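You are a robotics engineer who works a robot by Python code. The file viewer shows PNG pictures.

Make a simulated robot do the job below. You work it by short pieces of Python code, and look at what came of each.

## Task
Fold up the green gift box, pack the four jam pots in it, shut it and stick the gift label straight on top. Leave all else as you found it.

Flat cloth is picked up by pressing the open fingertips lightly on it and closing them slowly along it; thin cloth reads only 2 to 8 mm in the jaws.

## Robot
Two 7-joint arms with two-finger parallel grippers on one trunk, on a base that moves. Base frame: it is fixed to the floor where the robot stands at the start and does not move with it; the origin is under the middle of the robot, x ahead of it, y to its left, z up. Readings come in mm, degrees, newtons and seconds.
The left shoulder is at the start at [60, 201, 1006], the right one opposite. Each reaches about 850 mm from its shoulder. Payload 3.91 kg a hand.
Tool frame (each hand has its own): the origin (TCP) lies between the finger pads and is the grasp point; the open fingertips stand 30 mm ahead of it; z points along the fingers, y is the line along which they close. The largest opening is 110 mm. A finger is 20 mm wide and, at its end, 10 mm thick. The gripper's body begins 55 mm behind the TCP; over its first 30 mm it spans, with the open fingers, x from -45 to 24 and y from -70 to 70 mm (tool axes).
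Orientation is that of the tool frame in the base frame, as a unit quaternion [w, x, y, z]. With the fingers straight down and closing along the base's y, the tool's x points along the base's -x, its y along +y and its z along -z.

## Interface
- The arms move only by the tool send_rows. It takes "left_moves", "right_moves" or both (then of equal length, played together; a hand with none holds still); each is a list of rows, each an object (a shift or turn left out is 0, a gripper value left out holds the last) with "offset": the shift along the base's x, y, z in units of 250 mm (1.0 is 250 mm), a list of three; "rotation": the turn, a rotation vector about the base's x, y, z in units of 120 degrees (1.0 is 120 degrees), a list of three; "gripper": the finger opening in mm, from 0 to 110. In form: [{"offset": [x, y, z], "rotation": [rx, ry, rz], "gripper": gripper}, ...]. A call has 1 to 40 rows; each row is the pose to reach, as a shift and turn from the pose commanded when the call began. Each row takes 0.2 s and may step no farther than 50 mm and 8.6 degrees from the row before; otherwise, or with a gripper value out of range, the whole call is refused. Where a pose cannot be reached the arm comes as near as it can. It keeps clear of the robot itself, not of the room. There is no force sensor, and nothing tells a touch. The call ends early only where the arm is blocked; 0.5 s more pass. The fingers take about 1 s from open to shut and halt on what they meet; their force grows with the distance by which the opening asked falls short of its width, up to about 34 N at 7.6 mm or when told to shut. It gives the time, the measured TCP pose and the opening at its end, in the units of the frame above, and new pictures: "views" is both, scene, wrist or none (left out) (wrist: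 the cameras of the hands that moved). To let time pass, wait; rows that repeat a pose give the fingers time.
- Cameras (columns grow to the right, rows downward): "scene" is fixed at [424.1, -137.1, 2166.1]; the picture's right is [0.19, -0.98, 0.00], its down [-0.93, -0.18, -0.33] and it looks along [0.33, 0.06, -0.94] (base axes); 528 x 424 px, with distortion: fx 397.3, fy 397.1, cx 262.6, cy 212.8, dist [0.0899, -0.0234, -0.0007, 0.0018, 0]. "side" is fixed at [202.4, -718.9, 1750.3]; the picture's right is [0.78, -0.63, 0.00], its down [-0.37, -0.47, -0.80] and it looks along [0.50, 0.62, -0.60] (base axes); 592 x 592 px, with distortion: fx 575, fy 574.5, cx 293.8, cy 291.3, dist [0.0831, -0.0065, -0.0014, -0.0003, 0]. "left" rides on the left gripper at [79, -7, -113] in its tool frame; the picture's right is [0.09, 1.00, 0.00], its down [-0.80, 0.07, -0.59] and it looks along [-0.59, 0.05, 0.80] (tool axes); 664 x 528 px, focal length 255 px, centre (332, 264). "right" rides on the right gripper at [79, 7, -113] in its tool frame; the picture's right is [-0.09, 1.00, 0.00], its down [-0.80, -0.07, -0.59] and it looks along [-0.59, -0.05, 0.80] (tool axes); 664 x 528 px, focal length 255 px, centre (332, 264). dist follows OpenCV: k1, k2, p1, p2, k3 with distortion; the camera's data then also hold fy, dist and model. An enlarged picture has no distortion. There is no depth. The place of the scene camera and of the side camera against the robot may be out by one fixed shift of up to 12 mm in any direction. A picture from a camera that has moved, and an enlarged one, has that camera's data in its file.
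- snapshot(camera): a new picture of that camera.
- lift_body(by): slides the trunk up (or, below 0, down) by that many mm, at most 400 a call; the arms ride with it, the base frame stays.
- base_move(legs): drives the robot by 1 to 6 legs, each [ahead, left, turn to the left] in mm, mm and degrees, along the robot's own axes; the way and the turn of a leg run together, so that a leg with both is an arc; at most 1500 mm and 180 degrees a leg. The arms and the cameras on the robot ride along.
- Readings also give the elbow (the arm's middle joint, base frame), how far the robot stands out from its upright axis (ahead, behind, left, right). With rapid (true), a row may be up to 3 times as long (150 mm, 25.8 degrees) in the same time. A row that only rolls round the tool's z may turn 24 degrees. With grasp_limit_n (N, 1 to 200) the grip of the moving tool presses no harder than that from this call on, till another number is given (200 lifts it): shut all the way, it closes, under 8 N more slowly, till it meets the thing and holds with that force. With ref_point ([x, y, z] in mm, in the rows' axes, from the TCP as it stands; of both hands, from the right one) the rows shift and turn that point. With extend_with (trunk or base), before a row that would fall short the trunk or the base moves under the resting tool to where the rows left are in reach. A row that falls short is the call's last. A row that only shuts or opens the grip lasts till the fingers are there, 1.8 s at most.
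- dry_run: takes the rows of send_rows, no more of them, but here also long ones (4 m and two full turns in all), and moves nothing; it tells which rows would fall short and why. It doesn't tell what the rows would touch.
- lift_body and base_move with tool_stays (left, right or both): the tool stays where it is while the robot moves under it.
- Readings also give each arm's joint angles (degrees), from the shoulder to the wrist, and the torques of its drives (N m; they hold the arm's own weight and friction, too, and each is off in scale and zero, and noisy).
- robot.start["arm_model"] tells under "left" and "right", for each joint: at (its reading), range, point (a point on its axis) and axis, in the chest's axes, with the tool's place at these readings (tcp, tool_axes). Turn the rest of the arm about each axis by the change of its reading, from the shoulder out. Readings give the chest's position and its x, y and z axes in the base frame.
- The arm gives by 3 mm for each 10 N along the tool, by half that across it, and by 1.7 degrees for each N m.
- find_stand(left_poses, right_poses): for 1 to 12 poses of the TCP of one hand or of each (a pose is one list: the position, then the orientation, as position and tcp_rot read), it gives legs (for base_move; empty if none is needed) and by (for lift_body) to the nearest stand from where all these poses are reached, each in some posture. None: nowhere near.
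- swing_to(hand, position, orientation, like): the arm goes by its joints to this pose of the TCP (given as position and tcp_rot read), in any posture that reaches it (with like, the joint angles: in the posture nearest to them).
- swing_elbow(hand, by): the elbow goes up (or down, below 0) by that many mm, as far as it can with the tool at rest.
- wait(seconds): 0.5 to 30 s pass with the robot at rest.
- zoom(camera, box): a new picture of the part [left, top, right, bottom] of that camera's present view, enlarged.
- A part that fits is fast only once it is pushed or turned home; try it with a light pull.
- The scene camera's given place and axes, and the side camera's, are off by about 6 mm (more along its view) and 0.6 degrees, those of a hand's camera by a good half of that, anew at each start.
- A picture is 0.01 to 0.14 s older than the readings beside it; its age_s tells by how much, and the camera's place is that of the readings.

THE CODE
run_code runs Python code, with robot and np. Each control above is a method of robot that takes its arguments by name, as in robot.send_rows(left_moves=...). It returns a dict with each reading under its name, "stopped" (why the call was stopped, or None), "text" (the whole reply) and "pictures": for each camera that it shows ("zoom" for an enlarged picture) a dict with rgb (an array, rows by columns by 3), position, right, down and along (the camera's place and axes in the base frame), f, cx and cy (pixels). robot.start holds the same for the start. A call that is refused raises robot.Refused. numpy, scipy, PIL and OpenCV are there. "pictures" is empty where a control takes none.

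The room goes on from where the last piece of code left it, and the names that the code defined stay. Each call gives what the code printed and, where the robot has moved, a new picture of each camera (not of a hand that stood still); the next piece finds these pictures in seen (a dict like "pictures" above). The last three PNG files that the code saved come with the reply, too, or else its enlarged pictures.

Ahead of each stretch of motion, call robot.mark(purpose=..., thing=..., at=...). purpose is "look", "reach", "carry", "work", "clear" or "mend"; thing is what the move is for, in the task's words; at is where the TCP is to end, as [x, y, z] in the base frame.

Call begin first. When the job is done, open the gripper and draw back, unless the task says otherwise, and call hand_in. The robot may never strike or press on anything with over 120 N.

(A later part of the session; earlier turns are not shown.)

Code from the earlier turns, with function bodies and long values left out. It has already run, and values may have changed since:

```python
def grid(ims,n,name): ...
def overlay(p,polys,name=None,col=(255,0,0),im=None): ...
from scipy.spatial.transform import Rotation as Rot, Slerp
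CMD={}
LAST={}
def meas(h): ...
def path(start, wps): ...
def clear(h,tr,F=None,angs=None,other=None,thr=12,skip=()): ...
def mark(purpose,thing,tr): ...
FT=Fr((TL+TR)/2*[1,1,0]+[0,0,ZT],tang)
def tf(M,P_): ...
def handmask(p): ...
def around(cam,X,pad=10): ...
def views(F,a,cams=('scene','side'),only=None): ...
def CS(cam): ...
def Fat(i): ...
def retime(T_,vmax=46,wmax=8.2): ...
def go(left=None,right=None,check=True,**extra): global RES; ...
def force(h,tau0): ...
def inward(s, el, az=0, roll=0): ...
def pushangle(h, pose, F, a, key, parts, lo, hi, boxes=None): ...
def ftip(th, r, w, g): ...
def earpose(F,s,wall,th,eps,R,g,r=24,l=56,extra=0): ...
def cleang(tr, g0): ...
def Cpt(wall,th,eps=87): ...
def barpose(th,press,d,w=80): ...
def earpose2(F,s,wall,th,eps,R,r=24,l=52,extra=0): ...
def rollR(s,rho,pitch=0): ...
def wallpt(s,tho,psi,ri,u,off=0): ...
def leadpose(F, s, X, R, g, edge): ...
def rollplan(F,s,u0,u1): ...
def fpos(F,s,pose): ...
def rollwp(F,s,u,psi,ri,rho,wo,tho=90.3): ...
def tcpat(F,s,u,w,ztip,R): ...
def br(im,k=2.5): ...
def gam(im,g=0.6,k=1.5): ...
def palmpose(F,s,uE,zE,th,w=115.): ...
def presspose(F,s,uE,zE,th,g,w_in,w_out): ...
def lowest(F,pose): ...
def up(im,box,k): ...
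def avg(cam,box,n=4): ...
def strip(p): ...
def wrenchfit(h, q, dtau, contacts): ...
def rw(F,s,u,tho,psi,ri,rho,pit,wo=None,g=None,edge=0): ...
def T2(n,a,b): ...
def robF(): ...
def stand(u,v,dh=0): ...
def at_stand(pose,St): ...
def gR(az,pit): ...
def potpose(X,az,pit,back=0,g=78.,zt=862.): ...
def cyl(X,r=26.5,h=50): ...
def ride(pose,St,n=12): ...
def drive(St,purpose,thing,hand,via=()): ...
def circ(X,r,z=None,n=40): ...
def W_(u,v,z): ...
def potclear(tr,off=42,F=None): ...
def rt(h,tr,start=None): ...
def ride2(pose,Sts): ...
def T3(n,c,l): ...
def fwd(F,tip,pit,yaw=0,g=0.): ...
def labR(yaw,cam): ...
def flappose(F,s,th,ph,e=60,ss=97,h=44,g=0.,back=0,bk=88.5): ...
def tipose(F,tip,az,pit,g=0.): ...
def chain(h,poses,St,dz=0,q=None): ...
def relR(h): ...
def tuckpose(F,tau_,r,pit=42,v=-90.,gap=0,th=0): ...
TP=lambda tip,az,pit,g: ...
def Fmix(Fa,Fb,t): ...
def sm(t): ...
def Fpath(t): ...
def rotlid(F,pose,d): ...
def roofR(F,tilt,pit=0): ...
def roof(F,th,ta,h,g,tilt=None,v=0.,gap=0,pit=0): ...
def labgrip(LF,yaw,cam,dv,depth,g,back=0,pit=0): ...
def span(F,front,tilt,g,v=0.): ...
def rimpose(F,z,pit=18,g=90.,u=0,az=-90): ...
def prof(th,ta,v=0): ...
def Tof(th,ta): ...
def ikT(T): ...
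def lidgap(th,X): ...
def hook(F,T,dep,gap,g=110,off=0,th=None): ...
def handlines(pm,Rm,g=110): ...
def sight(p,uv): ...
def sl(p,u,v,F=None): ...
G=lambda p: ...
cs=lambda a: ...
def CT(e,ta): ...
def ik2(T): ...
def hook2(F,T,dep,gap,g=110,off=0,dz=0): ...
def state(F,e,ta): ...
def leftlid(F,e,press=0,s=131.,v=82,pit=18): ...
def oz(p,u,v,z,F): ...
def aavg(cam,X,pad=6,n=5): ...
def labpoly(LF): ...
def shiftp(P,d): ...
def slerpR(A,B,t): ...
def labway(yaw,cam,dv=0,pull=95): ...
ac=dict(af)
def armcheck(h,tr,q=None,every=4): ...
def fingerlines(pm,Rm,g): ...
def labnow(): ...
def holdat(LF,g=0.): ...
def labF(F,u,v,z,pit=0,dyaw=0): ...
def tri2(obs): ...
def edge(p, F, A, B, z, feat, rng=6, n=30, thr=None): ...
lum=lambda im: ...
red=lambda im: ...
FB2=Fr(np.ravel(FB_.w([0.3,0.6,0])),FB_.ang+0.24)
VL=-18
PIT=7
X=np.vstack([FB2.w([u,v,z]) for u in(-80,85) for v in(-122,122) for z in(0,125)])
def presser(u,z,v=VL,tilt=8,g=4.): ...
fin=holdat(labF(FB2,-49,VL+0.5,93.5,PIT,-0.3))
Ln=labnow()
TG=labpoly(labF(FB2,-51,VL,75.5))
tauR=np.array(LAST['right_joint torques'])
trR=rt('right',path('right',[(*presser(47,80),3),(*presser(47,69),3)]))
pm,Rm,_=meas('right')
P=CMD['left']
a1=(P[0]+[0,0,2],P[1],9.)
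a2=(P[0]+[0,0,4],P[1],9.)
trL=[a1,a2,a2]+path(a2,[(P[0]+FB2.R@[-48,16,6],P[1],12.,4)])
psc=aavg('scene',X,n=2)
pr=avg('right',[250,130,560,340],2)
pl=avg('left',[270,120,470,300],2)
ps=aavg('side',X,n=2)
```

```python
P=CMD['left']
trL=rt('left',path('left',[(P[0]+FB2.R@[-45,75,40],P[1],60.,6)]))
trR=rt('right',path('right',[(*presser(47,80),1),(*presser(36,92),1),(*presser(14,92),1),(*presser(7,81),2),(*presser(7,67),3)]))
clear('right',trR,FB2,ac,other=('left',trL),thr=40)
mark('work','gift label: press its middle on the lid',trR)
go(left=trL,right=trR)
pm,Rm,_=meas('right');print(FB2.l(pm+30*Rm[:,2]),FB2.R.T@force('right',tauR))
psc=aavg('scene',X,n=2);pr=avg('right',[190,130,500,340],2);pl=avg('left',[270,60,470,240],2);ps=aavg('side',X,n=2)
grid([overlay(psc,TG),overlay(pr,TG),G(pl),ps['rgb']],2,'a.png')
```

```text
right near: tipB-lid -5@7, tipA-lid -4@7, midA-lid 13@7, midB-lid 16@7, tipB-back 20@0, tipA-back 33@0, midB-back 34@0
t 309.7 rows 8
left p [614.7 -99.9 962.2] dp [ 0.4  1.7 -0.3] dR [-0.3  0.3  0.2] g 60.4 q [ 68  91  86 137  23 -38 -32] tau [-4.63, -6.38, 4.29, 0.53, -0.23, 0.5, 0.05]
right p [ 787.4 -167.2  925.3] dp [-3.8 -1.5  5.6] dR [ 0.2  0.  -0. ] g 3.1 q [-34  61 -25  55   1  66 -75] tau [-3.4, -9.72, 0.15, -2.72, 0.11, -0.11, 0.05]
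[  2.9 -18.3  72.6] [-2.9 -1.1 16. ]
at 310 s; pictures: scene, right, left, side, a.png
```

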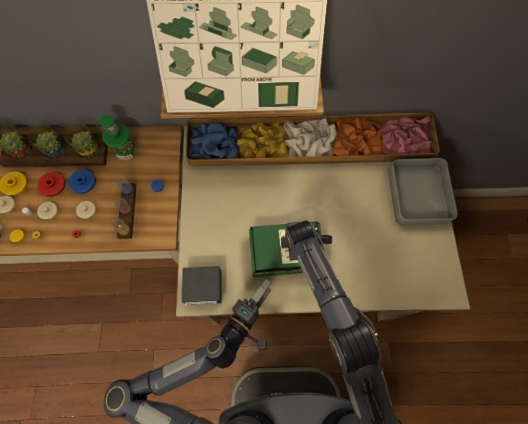

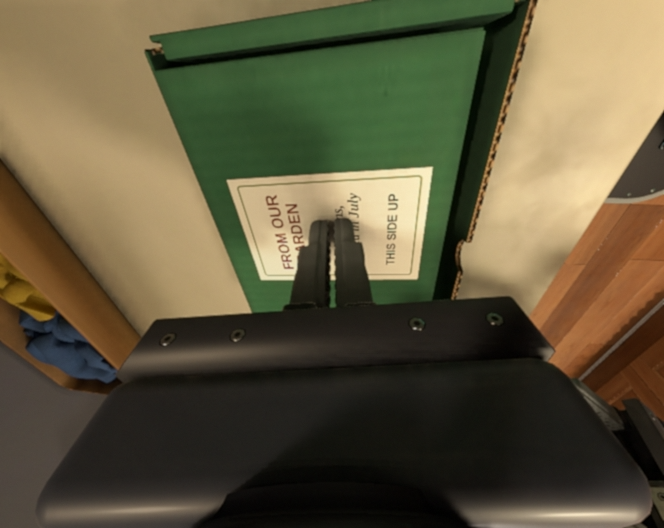

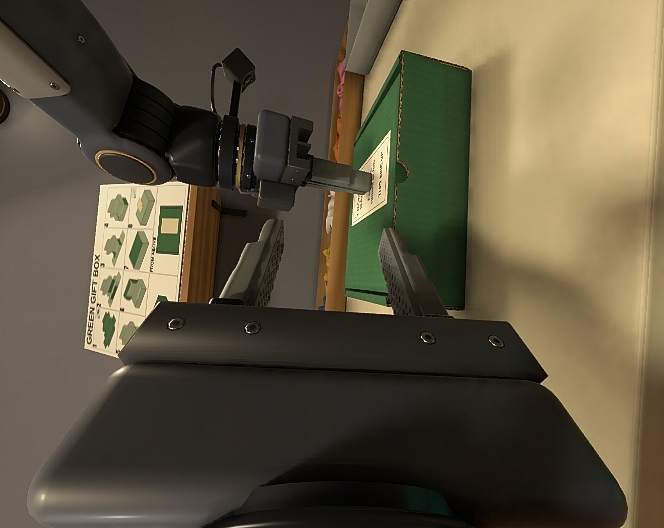

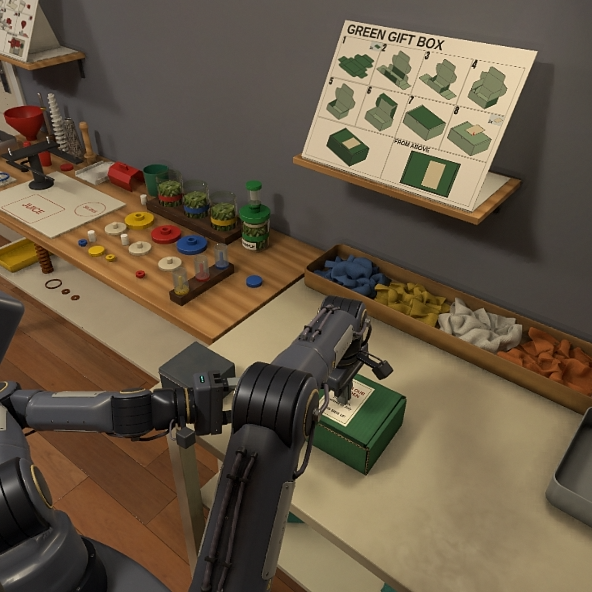

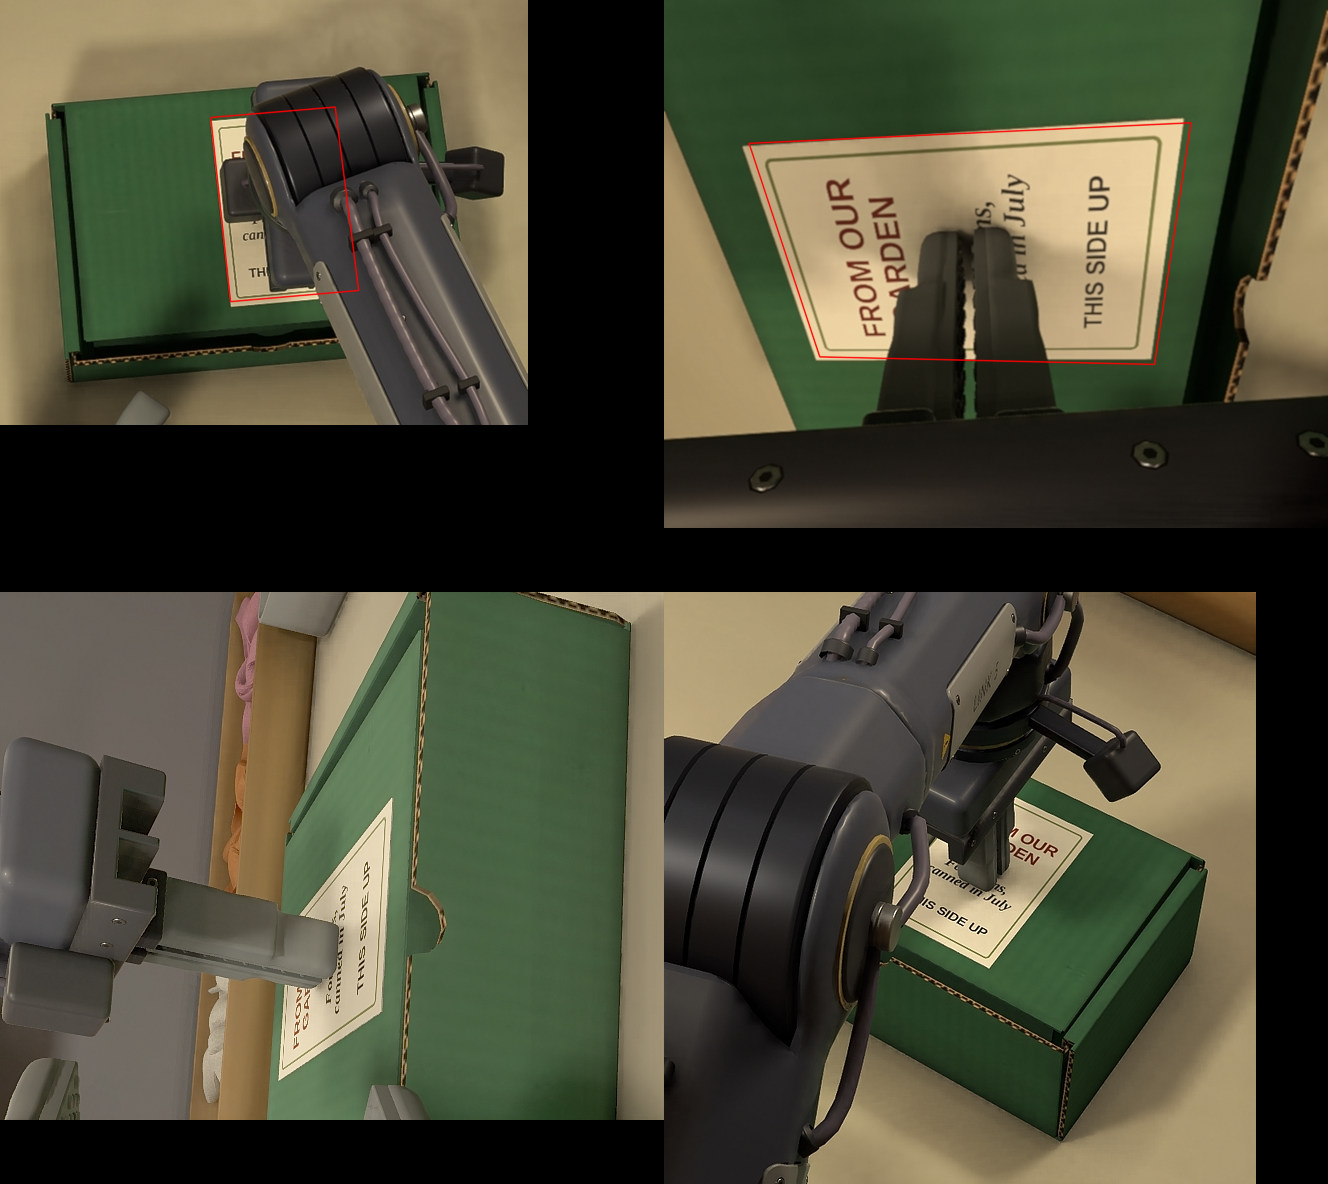

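```python
trR=rt('right',path('right',[(*presser(6,78),1),(*presser(-4,89),1),(*presser(-23,89),1),(*presser(-29,79),2),(*presser(-29,65),3)]))
clear('right',trR,FB2,ac,other=('left',[CMD['left']]),thr=20)
mark('work','gift label: press its near end on the lid',trR)
go(right=trR)
pm,Rm,_=meas('right');print(FB2.l(pm+30*Rm[:,2]),FB2.R.T@force('right',tauR))
pr=avg('right',[140,130,450,340],2);pl=avg('left',[270,60,470,240],2)
grid([overlay(pr,TG),G(pl)],2,'a.png')
```

```text
right near: tipA-lid -5@7, tipB-lid -4@7, midA-lid 12@7, midB-lid 14@7
t 311.5 rows 8
right p [ 755.2 -176.1  924.3] dp [-1.4 -0.5  6.6] dR [ 0.2 -0.2 -0. ] g 3.1 q [-37  56 -25  67   0  60 -73] tau [-2.2, -6.2, 0.71, -1.54, 0.16, -0.32, 0.06]
[-30.4 -18.   71.6] [-5.8 -2.4 24.5]
at 312 s; pictures: scene, right, side, a.png
```

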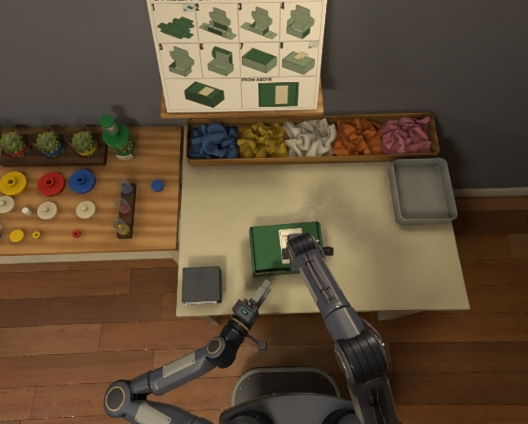

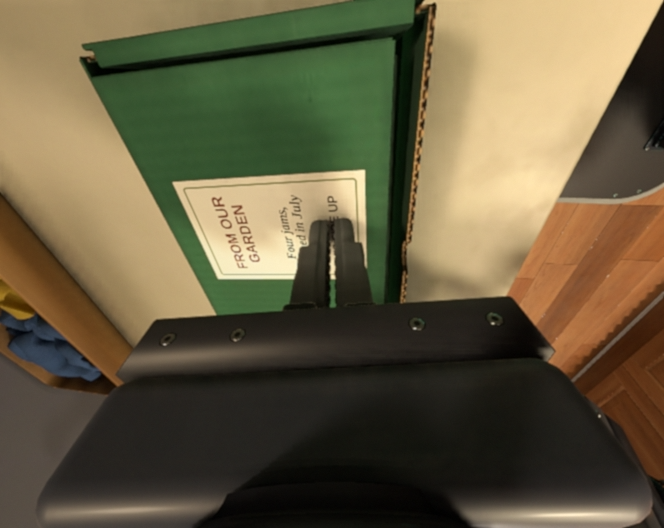

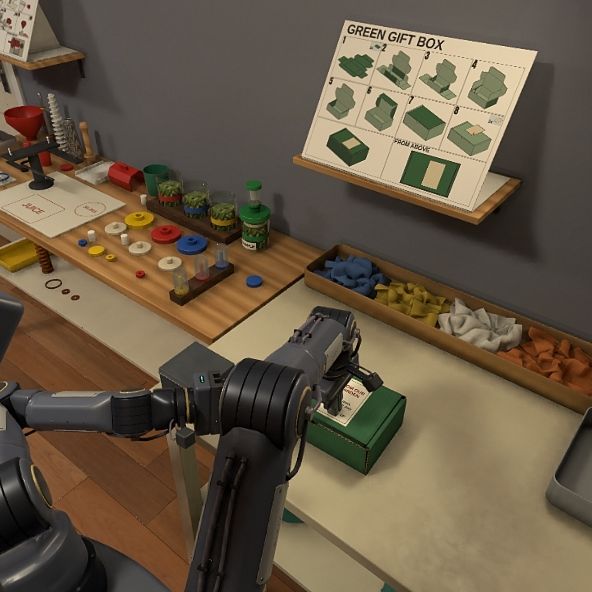

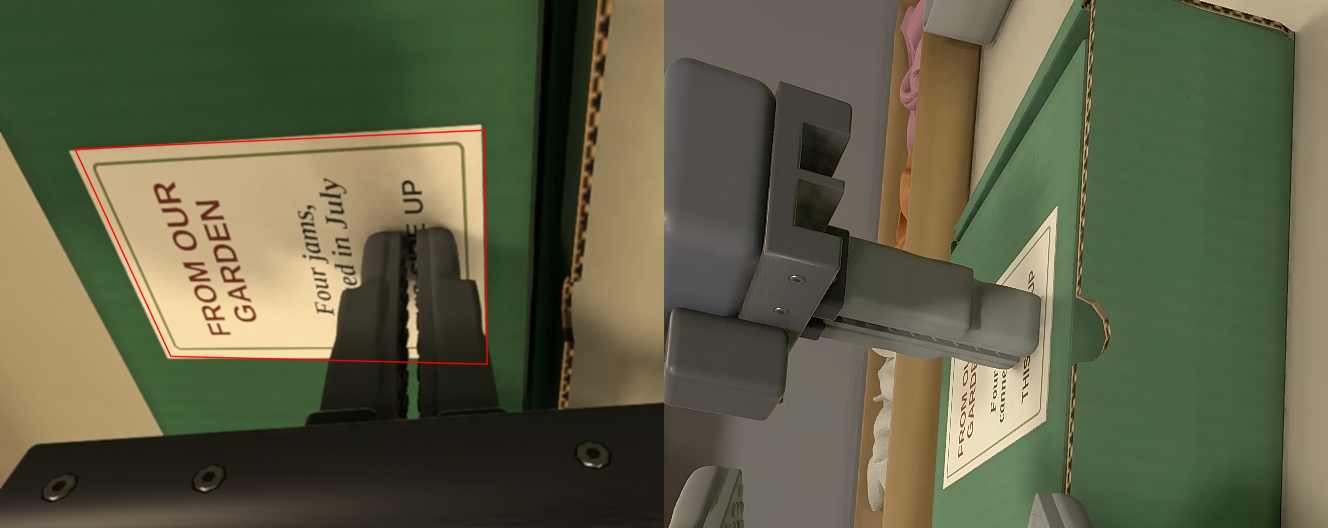

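```python
trR=rt('right',path('right',[(*presser(-30,105,g=8.),2),(*presser(-90,175,VL-50,g=45.),4),(*presser(-215,205,VL-140,g=80.),6)]))
clear('right',trR[2:],FB2,ac,other=('left',[CMD['left']]),thr=30)
mark('clear','gift label',trR)
go(right=trR)
psc=aavg('scene',X,n=5);ps=aavg('side',X,n=3);pl=avg('left',[320,40,500,320],3)
grid([G(psc),G(ps)],2,'a.png');grid([G(pl)],1,'b.png')
print('box back',edge(psc,FB2,(80,-100),(80,100),76,red))
print('box left',edge(psc,FB2,(-60,120),(65,120),75,red))
print('box right',edge(psc,FB2,(-60,-120),(65,-120),75,red))
print('label far',edge(psc,FB2,(63,VL-33),(63,VL+33),75,red))
print('label near',edge(psc,FB2,(-51,VL-33),(-51,VL+33),73,red))
for v in(38,-38): print('label side',edge(psc,FB2,(-45,VL+v),(57,VL+v),74,red))
```

```text
right near: 
t 314.5 rows 12
right p [ 617.  -362.8 1056.7] dp [ 0.8 -1.5 -1. ] dR [0.3 0.  0.1] g 80.2 q [-49  10 -32 102 -17  68 -72] tau [-2.16, -3.42, 1.27, -6.92, -0.03, -0.01, 0.02]
box back (array([80.,  0.]), np.float64(-1.6284218995918608e-12), np.float64(1.9599432305720914e-12))
box left (array([  2.5, 120. ]), np.float64(-1.626505096925933e-12), np.float64(1.7742418276141894e-12))
box right (array([   2.5, -120.1]), np.float64(0.0427427386795179), np.float64(0.04517671430208474))
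label far (array([ 61.1, -18. ]), np.float64(0.09841633620492023), np.float64(0.037137623053018154))
label near (array([-53.5, -18. ]), np.float64(0.1519418554385511), np.float64(0.03361141444247484))
label side (array([ 6. , 20.2]), np.float64(0.038929190059625966), np.float64(0.038051182887781296))
label side (array([  6. , -56.1]), np.float64(-0.07556769276993704), np.float64(0.031145005237459816))
at 314 s; pictures: scene, right, side, a.png, b.png
```

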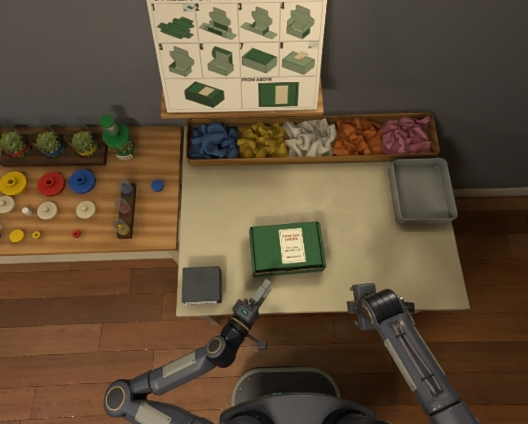

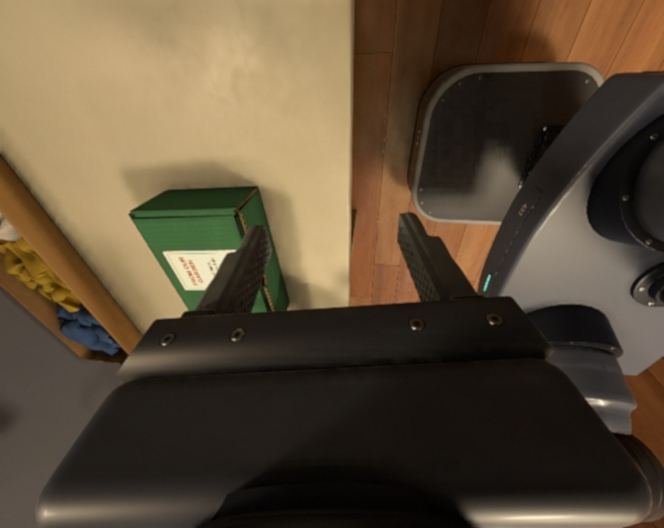

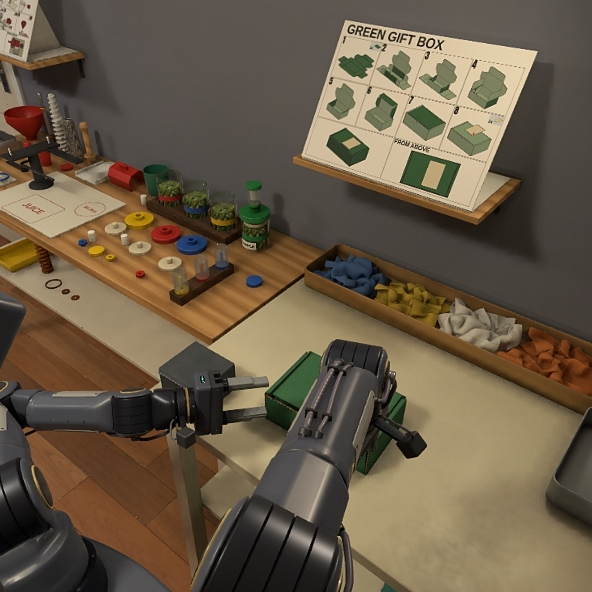

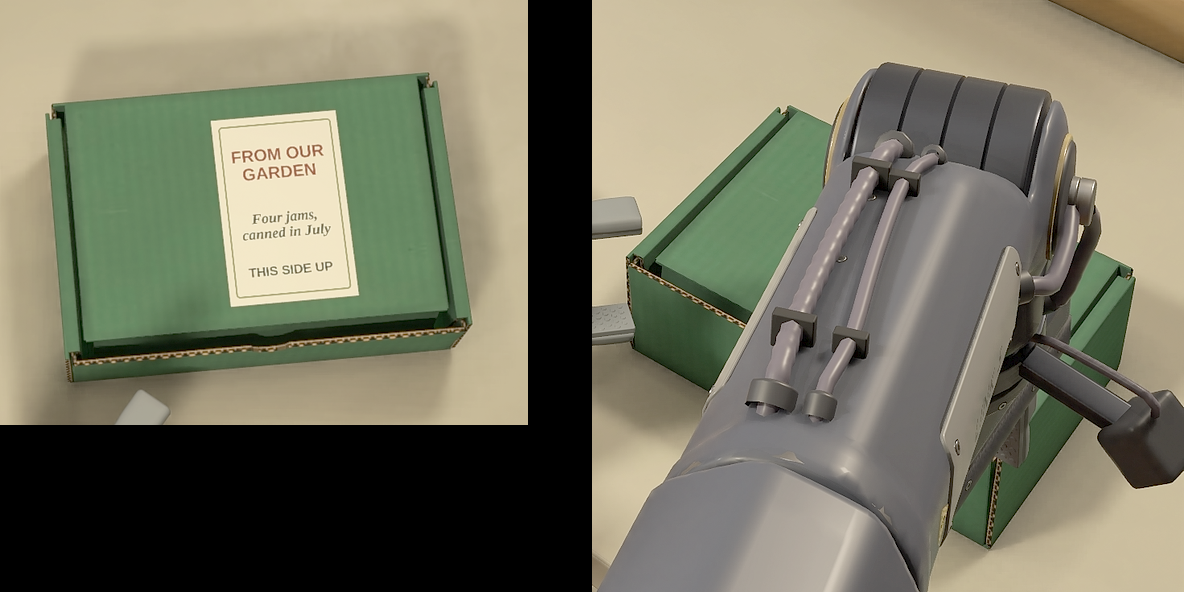

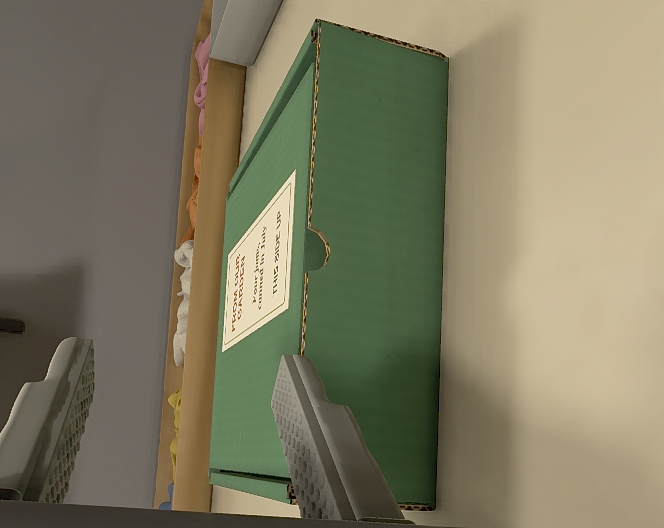

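```python
def lidfront():
    p=aavg('scene',X,n=4);return edge(p,FB2,(-53.5,VL-33),(-53.5,VL+33),73,red)[0],edge(p,FB2,(61,VL-33),(61,VL+33),75,red)[0]
b0=lidfront()
P=CMD['left']
trL=rt('left',path('left',[(P[0]+FB2.R@[-35,75,65],P[1],80.,6)]))
clear('left',trL,FB2,ac,thr=40)
mark('clear','green gift box',trL)
go(left=trL)
r=robot.wait(seconds=4)
print(b0,lidfront())
now=robot.snapshot(camera='scene')['pictures']['scene']['rgb'];st=robot.start['pictures']['scene']['rgb']
now2=robot.snapshot(camera='side')['pictures']['side']['rgb'];st2=robot.start['pictures']['side']['rgb']
grid([st,now,st2,now2],2,'a.png')
pl=avg('left',[330,20,500,230],3);pr=avg('right',[115,170,305,320],3)
grid([G(pl),G(pr)],2,'b.png')
```

```text
left near: 
t 316.4 rows 6
left p [ 561.8  -38.8 1026.8] dp [ 1.7  0.3 -0.7] dR [ 0.1 -0.1  0.2] g 83.4 q [ 86  70 101 141  45 -22 -32] tau [-3.95, -6.58, 3.79, -1.61, -0.16, 0.36, 0.03]
(array([-53.5, -18. ]), array([ 61.1, -18. ])) (array([-53.5, -18. ]), array([ 61.1, -18. ]))
at 320 s; pictures: scene, left, side, a.png, b.png
```

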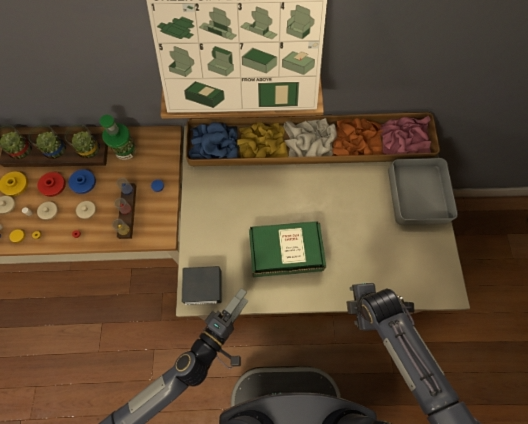

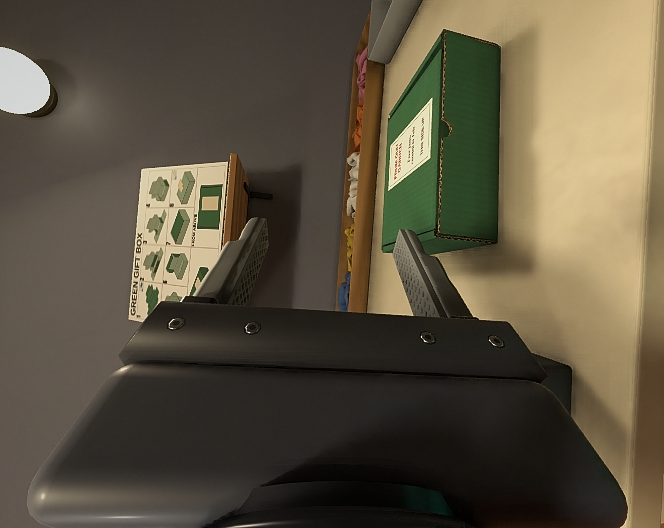

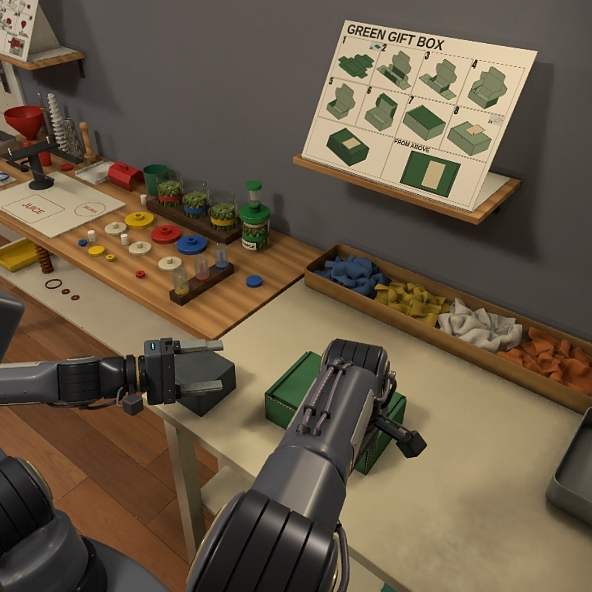

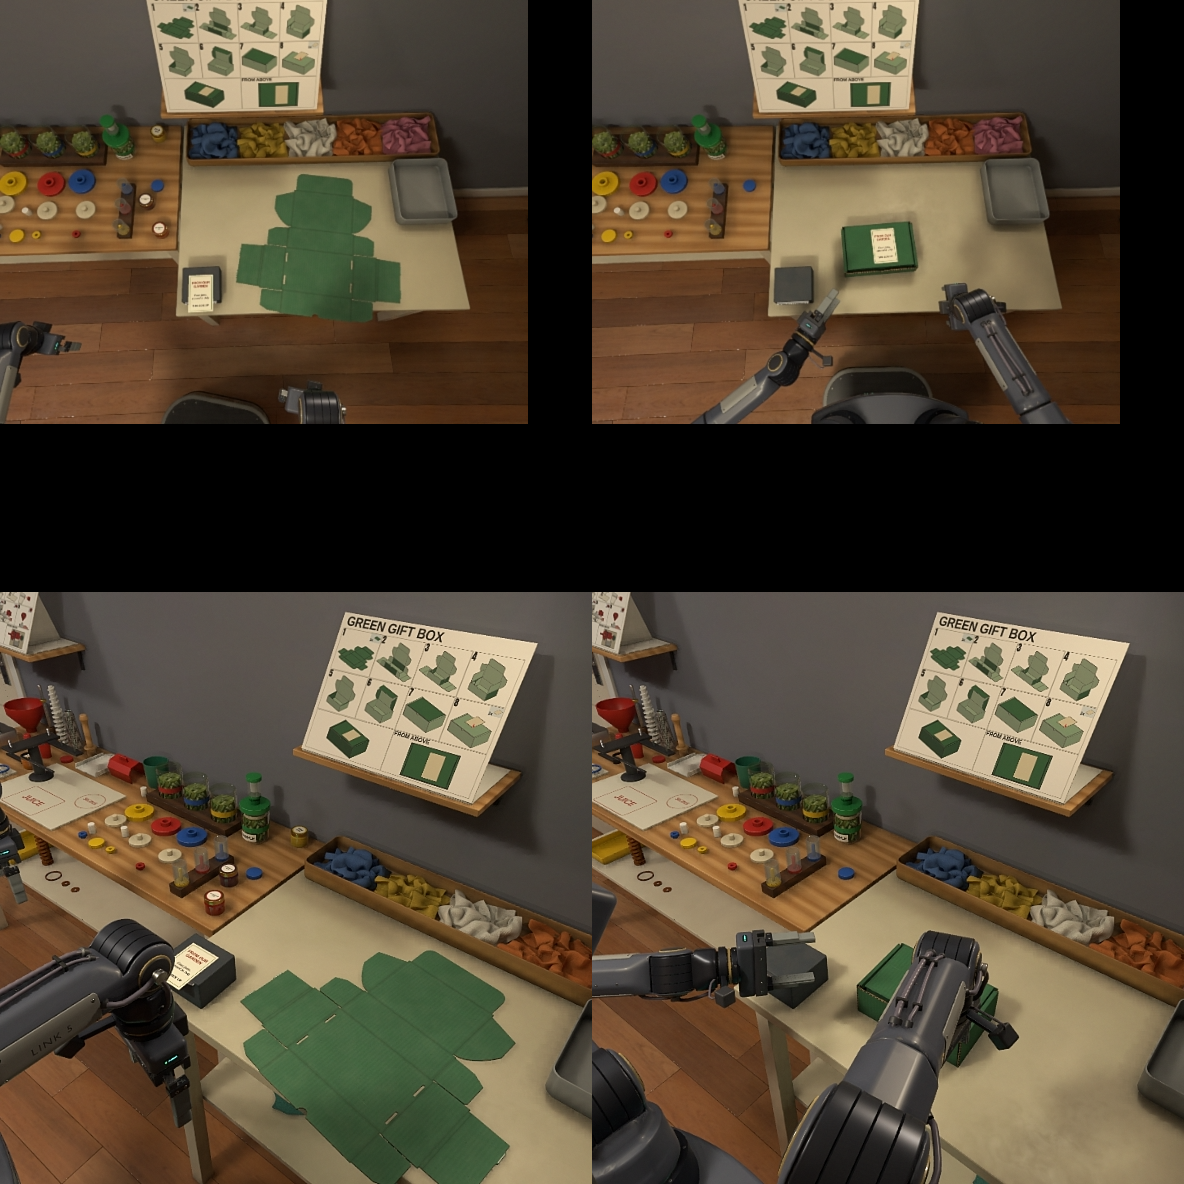

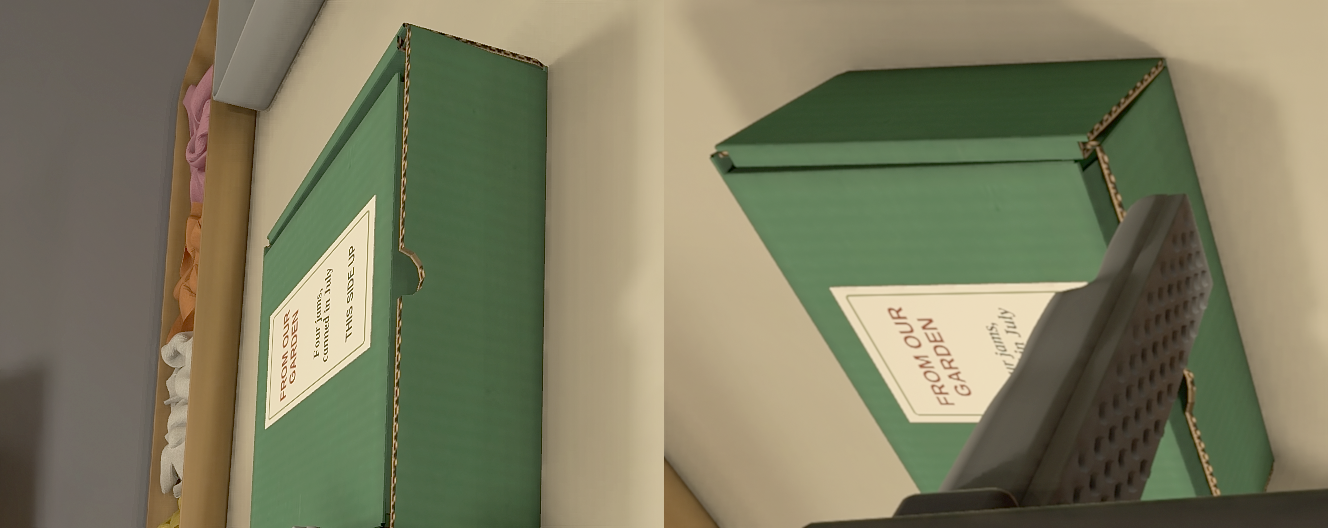

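Request:
hand_in()

```text
Handed in.
```

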